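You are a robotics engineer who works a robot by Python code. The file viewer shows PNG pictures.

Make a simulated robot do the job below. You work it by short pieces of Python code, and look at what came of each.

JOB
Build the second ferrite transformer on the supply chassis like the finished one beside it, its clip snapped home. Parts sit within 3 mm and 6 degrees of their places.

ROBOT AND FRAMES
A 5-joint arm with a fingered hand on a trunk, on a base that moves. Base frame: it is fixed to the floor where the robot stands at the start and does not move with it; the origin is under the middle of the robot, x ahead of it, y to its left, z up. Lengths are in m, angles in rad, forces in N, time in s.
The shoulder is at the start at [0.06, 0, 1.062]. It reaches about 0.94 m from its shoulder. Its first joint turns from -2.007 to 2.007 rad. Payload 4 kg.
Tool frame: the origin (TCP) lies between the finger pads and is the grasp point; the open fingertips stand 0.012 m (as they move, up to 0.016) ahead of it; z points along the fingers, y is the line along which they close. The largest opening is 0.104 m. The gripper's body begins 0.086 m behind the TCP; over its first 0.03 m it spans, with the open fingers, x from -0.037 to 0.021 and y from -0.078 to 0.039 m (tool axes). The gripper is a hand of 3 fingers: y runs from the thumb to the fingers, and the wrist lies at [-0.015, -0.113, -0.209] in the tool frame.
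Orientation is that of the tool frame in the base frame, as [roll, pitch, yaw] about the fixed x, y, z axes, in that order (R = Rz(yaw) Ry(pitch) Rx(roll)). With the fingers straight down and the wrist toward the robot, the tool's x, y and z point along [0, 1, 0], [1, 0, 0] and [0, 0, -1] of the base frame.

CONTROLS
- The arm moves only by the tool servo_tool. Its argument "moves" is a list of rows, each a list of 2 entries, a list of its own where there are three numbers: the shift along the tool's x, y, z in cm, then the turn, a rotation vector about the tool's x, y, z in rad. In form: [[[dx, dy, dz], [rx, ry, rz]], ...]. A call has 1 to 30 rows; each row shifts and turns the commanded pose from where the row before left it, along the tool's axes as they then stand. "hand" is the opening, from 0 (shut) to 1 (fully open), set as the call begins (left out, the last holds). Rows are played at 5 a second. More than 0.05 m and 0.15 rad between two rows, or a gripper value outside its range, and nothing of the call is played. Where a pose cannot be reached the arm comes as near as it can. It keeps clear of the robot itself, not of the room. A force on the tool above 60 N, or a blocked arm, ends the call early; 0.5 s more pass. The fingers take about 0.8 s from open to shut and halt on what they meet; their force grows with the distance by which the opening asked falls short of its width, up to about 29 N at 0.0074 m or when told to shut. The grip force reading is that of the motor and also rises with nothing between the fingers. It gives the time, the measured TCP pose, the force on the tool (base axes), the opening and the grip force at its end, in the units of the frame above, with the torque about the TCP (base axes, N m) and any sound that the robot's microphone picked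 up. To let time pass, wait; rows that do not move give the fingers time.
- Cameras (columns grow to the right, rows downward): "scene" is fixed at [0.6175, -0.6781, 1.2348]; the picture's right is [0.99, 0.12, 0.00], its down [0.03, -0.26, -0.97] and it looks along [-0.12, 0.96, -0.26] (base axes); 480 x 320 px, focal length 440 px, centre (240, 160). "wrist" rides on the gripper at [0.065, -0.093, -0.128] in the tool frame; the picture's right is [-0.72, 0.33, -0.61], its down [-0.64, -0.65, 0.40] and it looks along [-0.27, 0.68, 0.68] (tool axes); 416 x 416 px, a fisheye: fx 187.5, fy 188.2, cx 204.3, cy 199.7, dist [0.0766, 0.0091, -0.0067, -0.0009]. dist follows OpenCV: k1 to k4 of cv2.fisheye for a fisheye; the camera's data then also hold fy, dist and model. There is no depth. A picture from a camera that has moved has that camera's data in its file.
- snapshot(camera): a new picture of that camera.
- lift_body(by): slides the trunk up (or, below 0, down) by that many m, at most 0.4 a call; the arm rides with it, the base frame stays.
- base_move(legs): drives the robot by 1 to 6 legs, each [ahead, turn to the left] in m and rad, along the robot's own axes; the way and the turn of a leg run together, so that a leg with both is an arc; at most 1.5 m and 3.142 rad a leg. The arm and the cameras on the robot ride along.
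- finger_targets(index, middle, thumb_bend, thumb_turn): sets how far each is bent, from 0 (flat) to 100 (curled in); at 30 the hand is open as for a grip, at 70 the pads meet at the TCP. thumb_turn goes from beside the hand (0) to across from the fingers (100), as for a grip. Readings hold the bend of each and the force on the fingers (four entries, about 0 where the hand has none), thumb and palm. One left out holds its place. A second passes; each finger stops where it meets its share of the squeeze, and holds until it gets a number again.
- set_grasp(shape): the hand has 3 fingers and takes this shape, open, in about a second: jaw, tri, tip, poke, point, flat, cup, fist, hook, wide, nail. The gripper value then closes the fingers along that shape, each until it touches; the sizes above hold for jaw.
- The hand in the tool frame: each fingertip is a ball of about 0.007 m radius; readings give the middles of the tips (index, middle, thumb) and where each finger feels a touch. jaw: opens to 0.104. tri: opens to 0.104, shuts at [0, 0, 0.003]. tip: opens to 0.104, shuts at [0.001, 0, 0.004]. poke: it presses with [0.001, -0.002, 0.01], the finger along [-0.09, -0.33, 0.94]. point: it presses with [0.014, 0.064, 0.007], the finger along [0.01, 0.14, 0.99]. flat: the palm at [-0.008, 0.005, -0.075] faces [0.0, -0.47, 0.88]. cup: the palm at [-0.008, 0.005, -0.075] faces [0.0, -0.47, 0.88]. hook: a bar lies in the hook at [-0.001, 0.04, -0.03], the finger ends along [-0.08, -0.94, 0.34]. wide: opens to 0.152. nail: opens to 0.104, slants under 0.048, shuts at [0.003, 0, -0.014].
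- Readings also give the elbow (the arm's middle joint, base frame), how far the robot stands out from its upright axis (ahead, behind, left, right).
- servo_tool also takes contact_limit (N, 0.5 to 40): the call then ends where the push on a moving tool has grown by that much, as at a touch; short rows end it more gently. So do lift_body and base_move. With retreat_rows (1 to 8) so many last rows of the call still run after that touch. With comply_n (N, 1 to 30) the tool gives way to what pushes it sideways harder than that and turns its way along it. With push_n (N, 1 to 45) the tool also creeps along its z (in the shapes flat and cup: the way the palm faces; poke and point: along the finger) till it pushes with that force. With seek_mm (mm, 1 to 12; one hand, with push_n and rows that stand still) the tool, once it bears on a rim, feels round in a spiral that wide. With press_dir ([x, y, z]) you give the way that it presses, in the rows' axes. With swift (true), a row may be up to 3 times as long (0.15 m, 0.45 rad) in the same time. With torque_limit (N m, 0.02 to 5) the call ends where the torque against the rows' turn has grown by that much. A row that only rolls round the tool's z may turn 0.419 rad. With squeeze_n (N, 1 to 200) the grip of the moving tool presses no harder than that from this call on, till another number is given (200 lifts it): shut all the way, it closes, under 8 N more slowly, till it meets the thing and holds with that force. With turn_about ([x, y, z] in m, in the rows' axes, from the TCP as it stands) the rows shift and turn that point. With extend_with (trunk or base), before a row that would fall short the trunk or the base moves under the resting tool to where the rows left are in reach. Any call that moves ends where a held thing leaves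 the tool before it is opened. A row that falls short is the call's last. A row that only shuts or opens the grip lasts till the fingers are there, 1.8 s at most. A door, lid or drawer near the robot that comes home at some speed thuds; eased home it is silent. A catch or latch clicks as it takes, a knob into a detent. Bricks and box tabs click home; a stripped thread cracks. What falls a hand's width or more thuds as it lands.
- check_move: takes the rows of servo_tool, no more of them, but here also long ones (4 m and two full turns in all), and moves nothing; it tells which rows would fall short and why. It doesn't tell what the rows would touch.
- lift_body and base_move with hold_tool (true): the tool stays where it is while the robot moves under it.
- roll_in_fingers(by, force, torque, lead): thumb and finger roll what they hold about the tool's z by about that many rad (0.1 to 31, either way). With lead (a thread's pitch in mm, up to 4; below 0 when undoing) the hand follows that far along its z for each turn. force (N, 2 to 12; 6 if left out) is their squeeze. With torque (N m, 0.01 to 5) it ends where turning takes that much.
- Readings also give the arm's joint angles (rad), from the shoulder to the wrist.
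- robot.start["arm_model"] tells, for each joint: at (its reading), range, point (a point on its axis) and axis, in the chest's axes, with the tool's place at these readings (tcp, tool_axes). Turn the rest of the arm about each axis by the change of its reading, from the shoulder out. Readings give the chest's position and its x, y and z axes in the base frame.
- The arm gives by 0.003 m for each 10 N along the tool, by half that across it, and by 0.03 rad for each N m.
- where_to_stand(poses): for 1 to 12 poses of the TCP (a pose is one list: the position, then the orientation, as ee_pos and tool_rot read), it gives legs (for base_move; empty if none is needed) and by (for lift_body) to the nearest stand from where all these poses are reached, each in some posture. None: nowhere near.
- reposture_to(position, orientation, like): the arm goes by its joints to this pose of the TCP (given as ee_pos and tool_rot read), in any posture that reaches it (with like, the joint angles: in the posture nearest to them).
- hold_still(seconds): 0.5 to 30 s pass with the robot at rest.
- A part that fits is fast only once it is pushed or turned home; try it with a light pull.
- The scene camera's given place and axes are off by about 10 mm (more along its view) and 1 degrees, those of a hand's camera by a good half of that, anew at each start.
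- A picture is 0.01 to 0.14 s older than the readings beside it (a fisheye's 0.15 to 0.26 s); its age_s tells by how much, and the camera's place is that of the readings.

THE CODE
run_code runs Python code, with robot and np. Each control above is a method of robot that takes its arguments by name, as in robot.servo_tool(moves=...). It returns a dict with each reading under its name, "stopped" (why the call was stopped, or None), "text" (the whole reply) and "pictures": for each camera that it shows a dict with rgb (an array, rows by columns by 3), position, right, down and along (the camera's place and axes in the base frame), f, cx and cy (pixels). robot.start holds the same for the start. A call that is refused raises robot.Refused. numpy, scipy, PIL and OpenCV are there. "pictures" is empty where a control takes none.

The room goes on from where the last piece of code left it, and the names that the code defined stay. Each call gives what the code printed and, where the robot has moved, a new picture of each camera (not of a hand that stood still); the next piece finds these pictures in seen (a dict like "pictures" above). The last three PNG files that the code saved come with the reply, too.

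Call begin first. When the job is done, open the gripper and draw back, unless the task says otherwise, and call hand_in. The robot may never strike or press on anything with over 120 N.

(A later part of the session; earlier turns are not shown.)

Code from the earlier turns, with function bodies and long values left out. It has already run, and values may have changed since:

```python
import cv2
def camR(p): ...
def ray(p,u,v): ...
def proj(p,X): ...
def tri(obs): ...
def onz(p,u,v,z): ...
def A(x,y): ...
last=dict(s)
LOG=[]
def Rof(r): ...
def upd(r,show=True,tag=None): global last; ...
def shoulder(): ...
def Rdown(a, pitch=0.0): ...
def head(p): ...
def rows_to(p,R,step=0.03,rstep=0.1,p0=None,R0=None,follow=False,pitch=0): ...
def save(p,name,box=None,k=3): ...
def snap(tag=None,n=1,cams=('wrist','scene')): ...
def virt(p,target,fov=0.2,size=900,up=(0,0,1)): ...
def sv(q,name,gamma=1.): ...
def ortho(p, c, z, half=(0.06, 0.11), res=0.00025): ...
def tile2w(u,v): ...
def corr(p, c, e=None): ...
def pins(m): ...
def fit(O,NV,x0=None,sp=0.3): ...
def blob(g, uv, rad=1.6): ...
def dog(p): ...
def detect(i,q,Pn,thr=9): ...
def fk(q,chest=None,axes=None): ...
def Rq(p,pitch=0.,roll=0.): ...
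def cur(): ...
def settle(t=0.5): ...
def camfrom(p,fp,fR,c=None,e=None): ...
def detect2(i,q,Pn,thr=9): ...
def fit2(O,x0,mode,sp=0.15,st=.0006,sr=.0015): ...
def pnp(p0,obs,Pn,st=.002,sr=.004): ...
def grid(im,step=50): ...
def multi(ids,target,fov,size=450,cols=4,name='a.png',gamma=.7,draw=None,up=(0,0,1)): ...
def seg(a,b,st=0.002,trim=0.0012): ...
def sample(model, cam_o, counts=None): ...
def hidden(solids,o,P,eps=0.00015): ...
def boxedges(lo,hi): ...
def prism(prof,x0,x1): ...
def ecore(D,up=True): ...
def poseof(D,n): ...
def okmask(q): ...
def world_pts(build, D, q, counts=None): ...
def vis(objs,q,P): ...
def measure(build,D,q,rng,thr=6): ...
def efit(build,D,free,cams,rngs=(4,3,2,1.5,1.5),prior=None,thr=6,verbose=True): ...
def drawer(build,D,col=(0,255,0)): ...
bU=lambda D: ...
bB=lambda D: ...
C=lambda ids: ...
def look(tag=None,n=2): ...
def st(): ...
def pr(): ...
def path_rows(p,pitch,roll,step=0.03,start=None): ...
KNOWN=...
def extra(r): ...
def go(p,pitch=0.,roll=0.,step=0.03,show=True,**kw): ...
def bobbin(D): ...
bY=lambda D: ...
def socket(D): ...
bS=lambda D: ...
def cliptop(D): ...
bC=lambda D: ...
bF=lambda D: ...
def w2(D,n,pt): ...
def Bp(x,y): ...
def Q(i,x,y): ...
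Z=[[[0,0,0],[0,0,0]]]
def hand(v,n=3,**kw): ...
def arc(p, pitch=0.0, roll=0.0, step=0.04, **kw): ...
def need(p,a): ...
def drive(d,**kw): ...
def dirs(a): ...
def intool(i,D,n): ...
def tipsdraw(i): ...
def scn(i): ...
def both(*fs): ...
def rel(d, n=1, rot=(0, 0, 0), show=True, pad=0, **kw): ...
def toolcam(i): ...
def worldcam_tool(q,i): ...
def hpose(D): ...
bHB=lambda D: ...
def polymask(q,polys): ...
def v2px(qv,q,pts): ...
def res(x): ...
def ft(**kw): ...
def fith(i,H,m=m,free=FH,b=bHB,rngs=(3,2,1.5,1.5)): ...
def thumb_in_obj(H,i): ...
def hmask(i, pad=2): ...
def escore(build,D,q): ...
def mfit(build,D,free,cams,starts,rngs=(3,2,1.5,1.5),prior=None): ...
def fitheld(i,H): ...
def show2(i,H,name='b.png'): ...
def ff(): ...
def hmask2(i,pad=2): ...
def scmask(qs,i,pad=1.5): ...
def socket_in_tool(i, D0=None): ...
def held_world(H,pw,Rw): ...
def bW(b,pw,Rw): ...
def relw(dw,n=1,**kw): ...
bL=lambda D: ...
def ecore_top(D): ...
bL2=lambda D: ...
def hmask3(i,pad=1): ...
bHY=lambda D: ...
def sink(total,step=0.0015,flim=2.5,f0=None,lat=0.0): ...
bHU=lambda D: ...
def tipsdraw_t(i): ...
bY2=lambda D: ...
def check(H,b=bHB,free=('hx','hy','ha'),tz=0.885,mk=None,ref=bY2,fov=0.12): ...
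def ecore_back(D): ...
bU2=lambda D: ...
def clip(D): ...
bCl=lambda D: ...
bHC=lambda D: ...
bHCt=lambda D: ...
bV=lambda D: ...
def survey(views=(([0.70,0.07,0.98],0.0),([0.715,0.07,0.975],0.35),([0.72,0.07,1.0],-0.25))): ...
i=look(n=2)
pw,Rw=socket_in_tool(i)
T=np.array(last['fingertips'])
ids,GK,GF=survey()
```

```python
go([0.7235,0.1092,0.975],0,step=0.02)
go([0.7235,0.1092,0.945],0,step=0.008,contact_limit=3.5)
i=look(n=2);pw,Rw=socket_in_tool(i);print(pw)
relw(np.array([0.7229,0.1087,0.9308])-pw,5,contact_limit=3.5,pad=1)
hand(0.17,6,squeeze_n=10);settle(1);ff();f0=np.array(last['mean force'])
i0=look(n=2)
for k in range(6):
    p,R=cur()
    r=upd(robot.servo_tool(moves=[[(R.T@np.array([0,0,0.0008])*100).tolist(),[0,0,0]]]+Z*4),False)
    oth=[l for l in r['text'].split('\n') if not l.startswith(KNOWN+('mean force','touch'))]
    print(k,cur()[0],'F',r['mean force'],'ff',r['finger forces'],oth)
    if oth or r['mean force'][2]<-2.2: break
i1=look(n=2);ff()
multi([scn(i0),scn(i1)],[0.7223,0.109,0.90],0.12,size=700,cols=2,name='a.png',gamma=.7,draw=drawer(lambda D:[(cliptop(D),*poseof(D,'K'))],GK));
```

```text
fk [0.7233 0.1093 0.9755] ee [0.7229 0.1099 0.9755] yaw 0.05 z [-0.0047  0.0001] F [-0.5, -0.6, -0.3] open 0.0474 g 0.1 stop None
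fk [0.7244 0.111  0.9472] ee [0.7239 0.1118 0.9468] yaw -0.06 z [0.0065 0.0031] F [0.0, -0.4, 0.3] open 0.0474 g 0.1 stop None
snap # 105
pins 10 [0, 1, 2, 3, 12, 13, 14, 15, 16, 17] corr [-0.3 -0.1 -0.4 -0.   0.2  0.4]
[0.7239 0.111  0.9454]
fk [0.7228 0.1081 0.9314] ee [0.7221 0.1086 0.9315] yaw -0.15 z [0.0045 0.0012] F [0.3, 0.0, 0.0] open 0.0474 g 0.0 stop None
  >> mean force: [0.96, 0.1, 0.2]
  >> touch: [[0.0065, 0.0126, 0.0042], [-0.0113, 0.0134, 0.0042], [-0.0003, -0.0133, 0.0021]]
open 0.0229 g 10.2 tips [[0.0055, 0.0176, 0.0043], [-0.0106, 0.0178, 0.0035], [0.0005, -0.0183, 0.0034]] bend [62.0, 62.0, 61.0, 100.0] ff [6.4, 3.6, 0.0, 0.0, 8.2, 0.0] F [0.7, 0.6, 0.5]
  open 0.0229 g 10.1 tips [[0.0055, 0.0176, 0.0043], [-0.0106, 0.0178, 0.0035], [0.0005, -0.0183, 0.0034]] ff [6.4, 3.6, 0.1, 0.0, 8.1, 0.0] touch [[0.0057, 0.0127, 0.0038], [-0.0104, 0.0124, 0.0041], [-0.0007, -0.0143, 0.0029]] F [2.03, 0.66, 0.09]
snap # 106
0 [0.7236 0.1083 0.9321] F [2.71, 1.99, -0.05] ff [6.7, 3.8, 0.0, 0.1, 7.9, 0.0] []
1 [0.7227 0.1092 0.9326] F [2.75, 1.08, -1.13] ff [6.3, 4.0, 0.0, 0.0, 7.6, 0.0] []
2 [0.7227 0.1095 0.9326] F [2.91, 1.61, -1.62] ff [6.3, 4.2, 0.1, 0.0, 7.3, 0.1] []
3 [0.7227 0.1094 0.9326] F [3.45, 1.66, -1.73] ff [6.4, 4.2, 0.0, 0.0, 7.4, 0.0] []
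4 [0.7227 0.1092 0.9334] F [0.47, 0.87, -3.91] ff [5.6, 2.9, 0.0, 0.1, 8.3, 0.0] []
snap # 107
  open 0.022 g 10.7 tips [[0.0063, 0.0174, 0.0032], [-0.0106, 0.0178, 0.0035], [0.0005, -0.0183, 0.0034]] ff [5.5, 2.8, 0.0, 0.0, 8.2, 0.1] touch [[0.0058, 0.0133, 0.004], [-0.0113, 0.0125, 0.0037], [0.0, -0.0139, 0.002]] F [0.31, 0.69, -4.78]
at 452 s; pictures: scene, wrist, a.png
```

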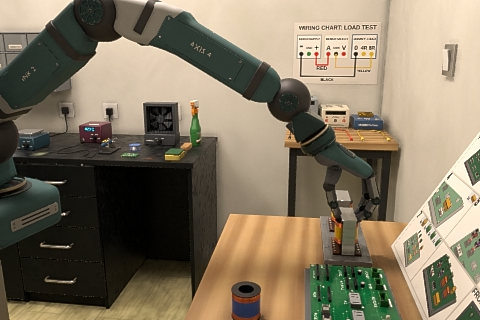

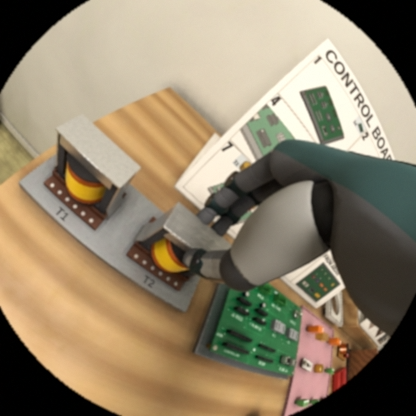

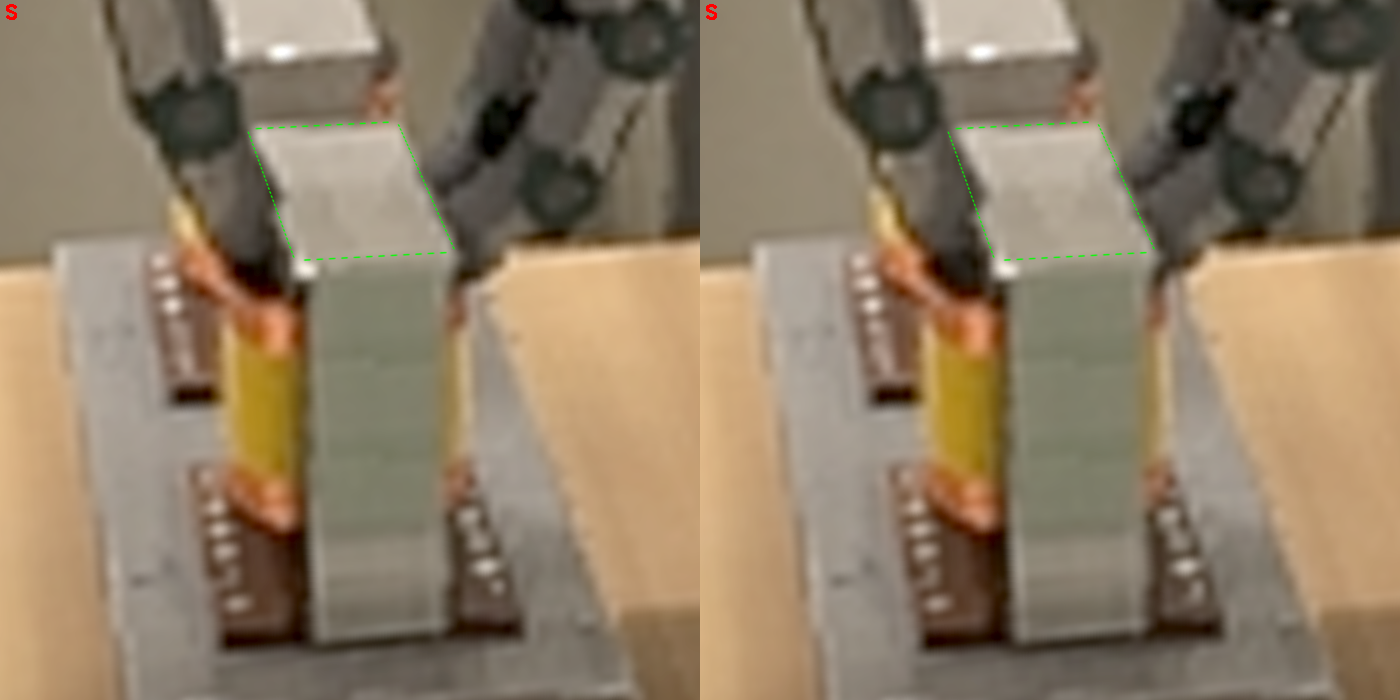

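```python
relw([0,0,-0.0025],2,pad=2)
hand(0.32,3);hand(0.47,3)
rel([0,0,-0.045],4,contact_limit=4)
ids,GK,GF=survey()
go([0.66,0.08,1.02],0);go([0.54,0.10,1.04],0)
hand(1.0,5)
i=look(n=3)
a=LOG[0]['pics']['scene']['rgb'][160:320,180:480];b=LOG[i]['pics']['scene']['rgb'][160:320,180:480]
sv(cv2.resize(np.vstack([a,b]),None,fx=4,fy=4,interpolation=cv2.INTER_CUBIC),'b.png');print(last['force'],last['finger forces'])
```

```text
>> mean force: [0.21, -0.04, -0.01]
  >> touch: [[0.0064, 0.0121, 0.0037], [-0.0118, 0.013, 0.004], [0.0, -0.0139, 0.0026]]
fk [0.7234 0.1092 0.9323] ee [0.7228 0.108  0.9333] yaw -0.16 z [0.0065 0.0012] F [0.4, 0.4, -0.5] open 0.0221 g 10.0 stop None
  >> mean force: [0.17, 0.17, -0.43]
open 0.0319 g 0.0 tips [[0.0061, 0.0241, 0.0041], [-0.0125, 0.0245, 0.0049], [0.0002, -0.0241, 0.0033]] bend [57.0, 57.0, 58.0, 100.0] ff [0.1, 0.0, 0.0, 0.0, 0.0, 0.0] F [-0.2, -0.6, 0.2]
  >> mean force: [0.0, 0.12, -0.03]
open 0.0474 g 0.0 tips [[0.0054, 0.0311, 0.0034], [-0.0114, 0.0321, 0.0043], [-0.0009, -0.032, 0.0029]] bend [51.0, 51.0, 53.0, 100.0] ff [0.0, 0.0, 0.1, 0.0, 0.1, 0.0] F [0.9, -0.6, -0.5]
fk [0.7224 0.1056 0.9771] ee [0.7221 0.1079 0.9782] yaw -0.18 z [0.0047 0.    ] F [0.2, -0.9, -0.3] open 0.0475 g 0.1 stop None
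snap # 108
pins 12 [0, 1, 2, 3, 4, 5, 12, 13, 14, 15, 16, 17] corr [-0.   1.  -0.4  0.5  0.1  0.2]
snap # 109
pins 12 [0, 1, 2, 3, 4, 5, 12, 13, 14, 15, 16, 17] corr [ 0.8  1.4 -0.1  0.3 -0.2  1.2]
snap # 110
pins 12 [0, 1, 2, 3, 4, 5, 12, 13, 14, 15, 16, 17] corr [-0.2  0.6 -0.8  0.2  0.1  0. ]
n 262 med px 0.15 Kx=0.7218(0.1) Ky=0.1082(0.4) Kz=0.8643(0.1) Ka=0.0106(3.4) Krx=-0.0094(5.9)
n 240 med px 0.12 Fx=0.7239(0.1) Fy=0.2133(0.3) Fz=0.8642(0.2) Fa=-0.0133(3.0) Frx=0.0122(4.3)
fk [0.6613 0.0798 1.0188] ee [0.6618 0.0805 1.0194] yaw -2.62 z [0.0031 0.0012] F [-0.3, 0.3, -0.2] open 0.0475 g 0.1 stop None
fk [0.5398 0.1    1.042 ] ee [0.5393 0.1015 1.0434] yaw -0.86 z [-0.0036  0.0002] F [0.4, 0.0, -0.1] open 0.0475 g 0.0 stop None
  >> mean force: [-0.05, 0.09, 0.04]
open 0.1034 g 0.0 tips [[0.0059, 0.0573, 0.0019], [-0.0108, 0.0585, 0.004], [-0.0003, -0.0601, 0.0024]] bend [30.0, 30.0, 30.0, 97.0] ff [0.1, 0.1, 0.0, 0.1, 0.0, 0.0] F [-0.3, -0.3, -0.6]
snap # 111
[-0.6, -0.3, -0.2] [0.0, 0.0, 0.0, 0.0, 0.0, 0.1]
at 468 s; pictures: scene, wrist, a.png, b.png
```

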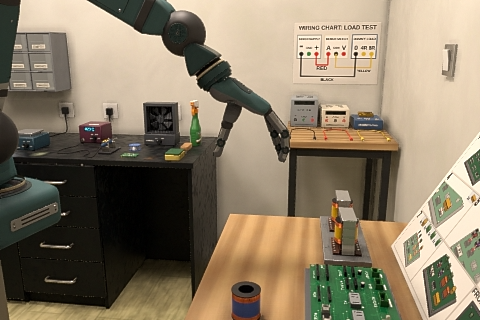

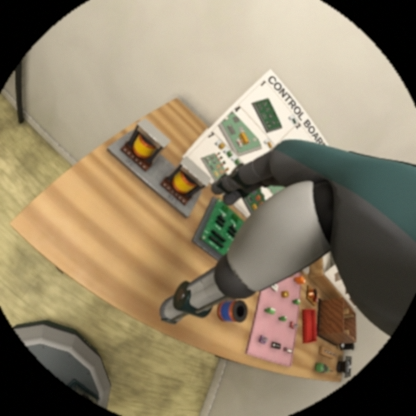

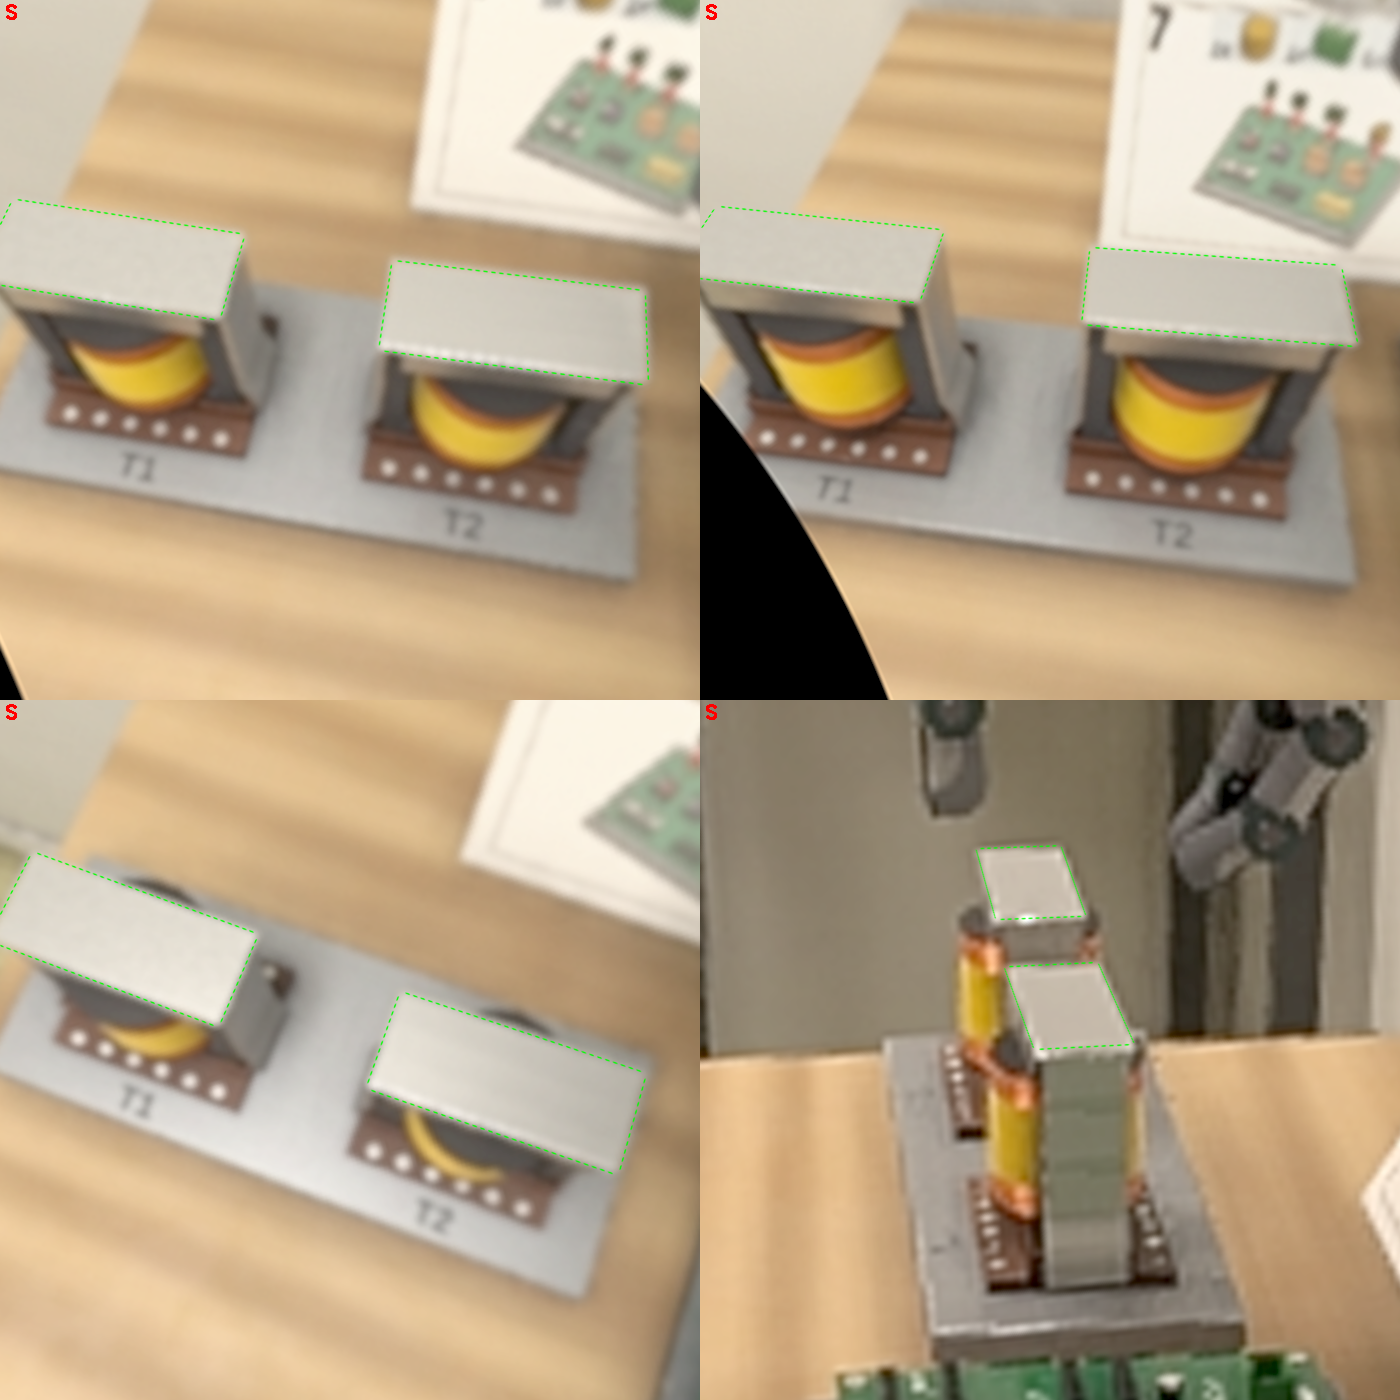

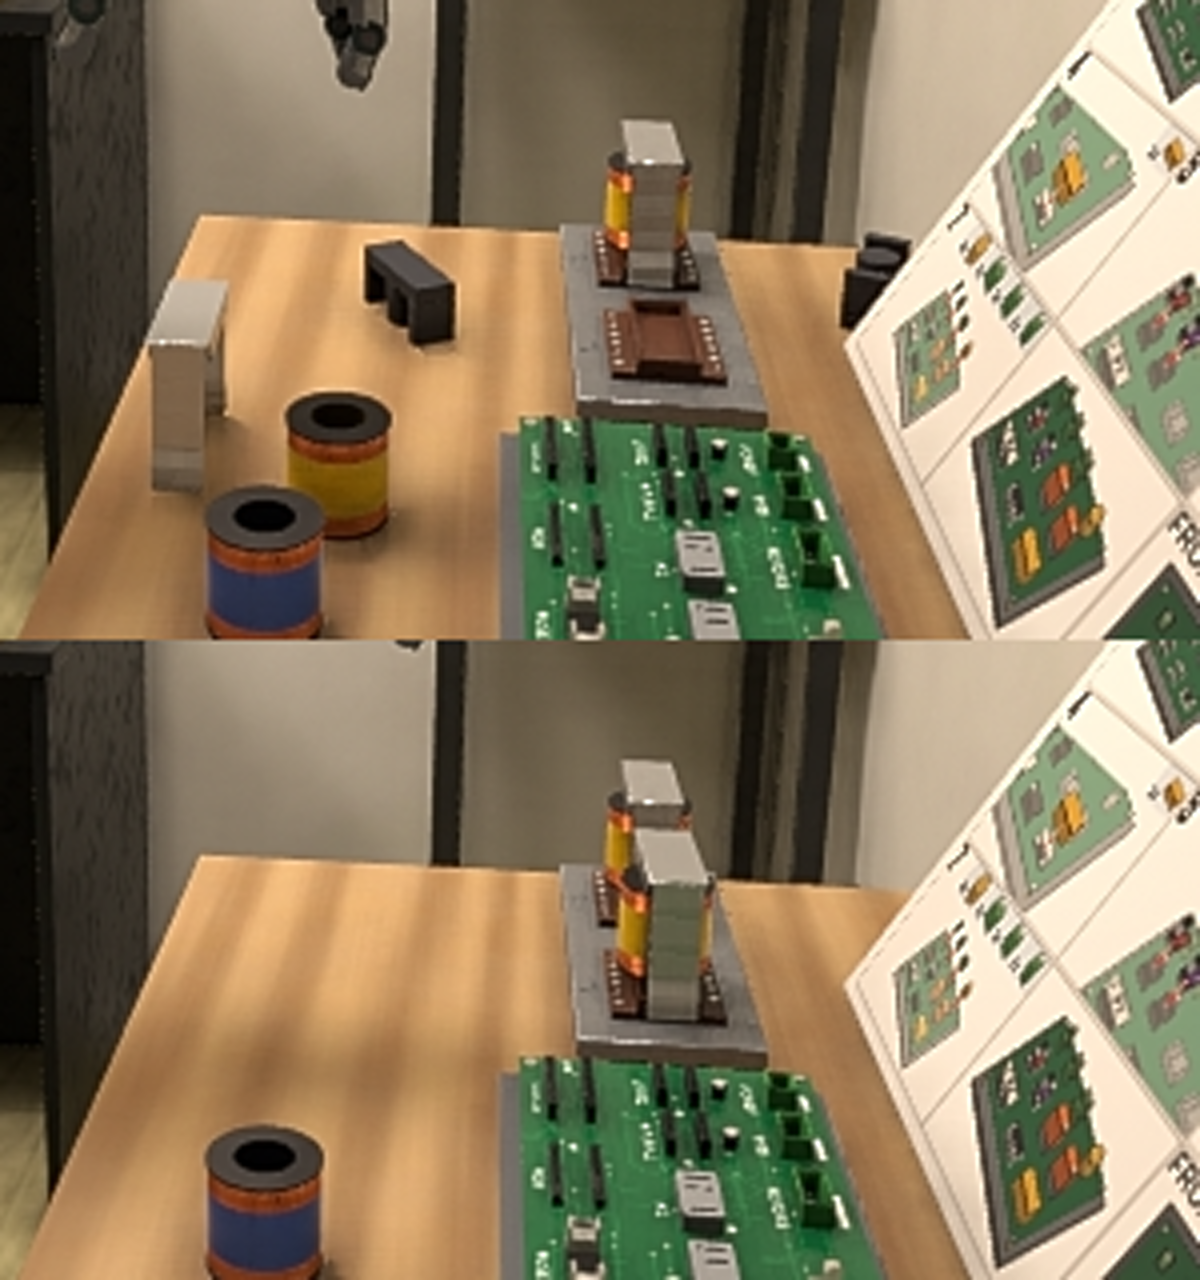

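Request:
hand_in()

```text
Handed in.
```

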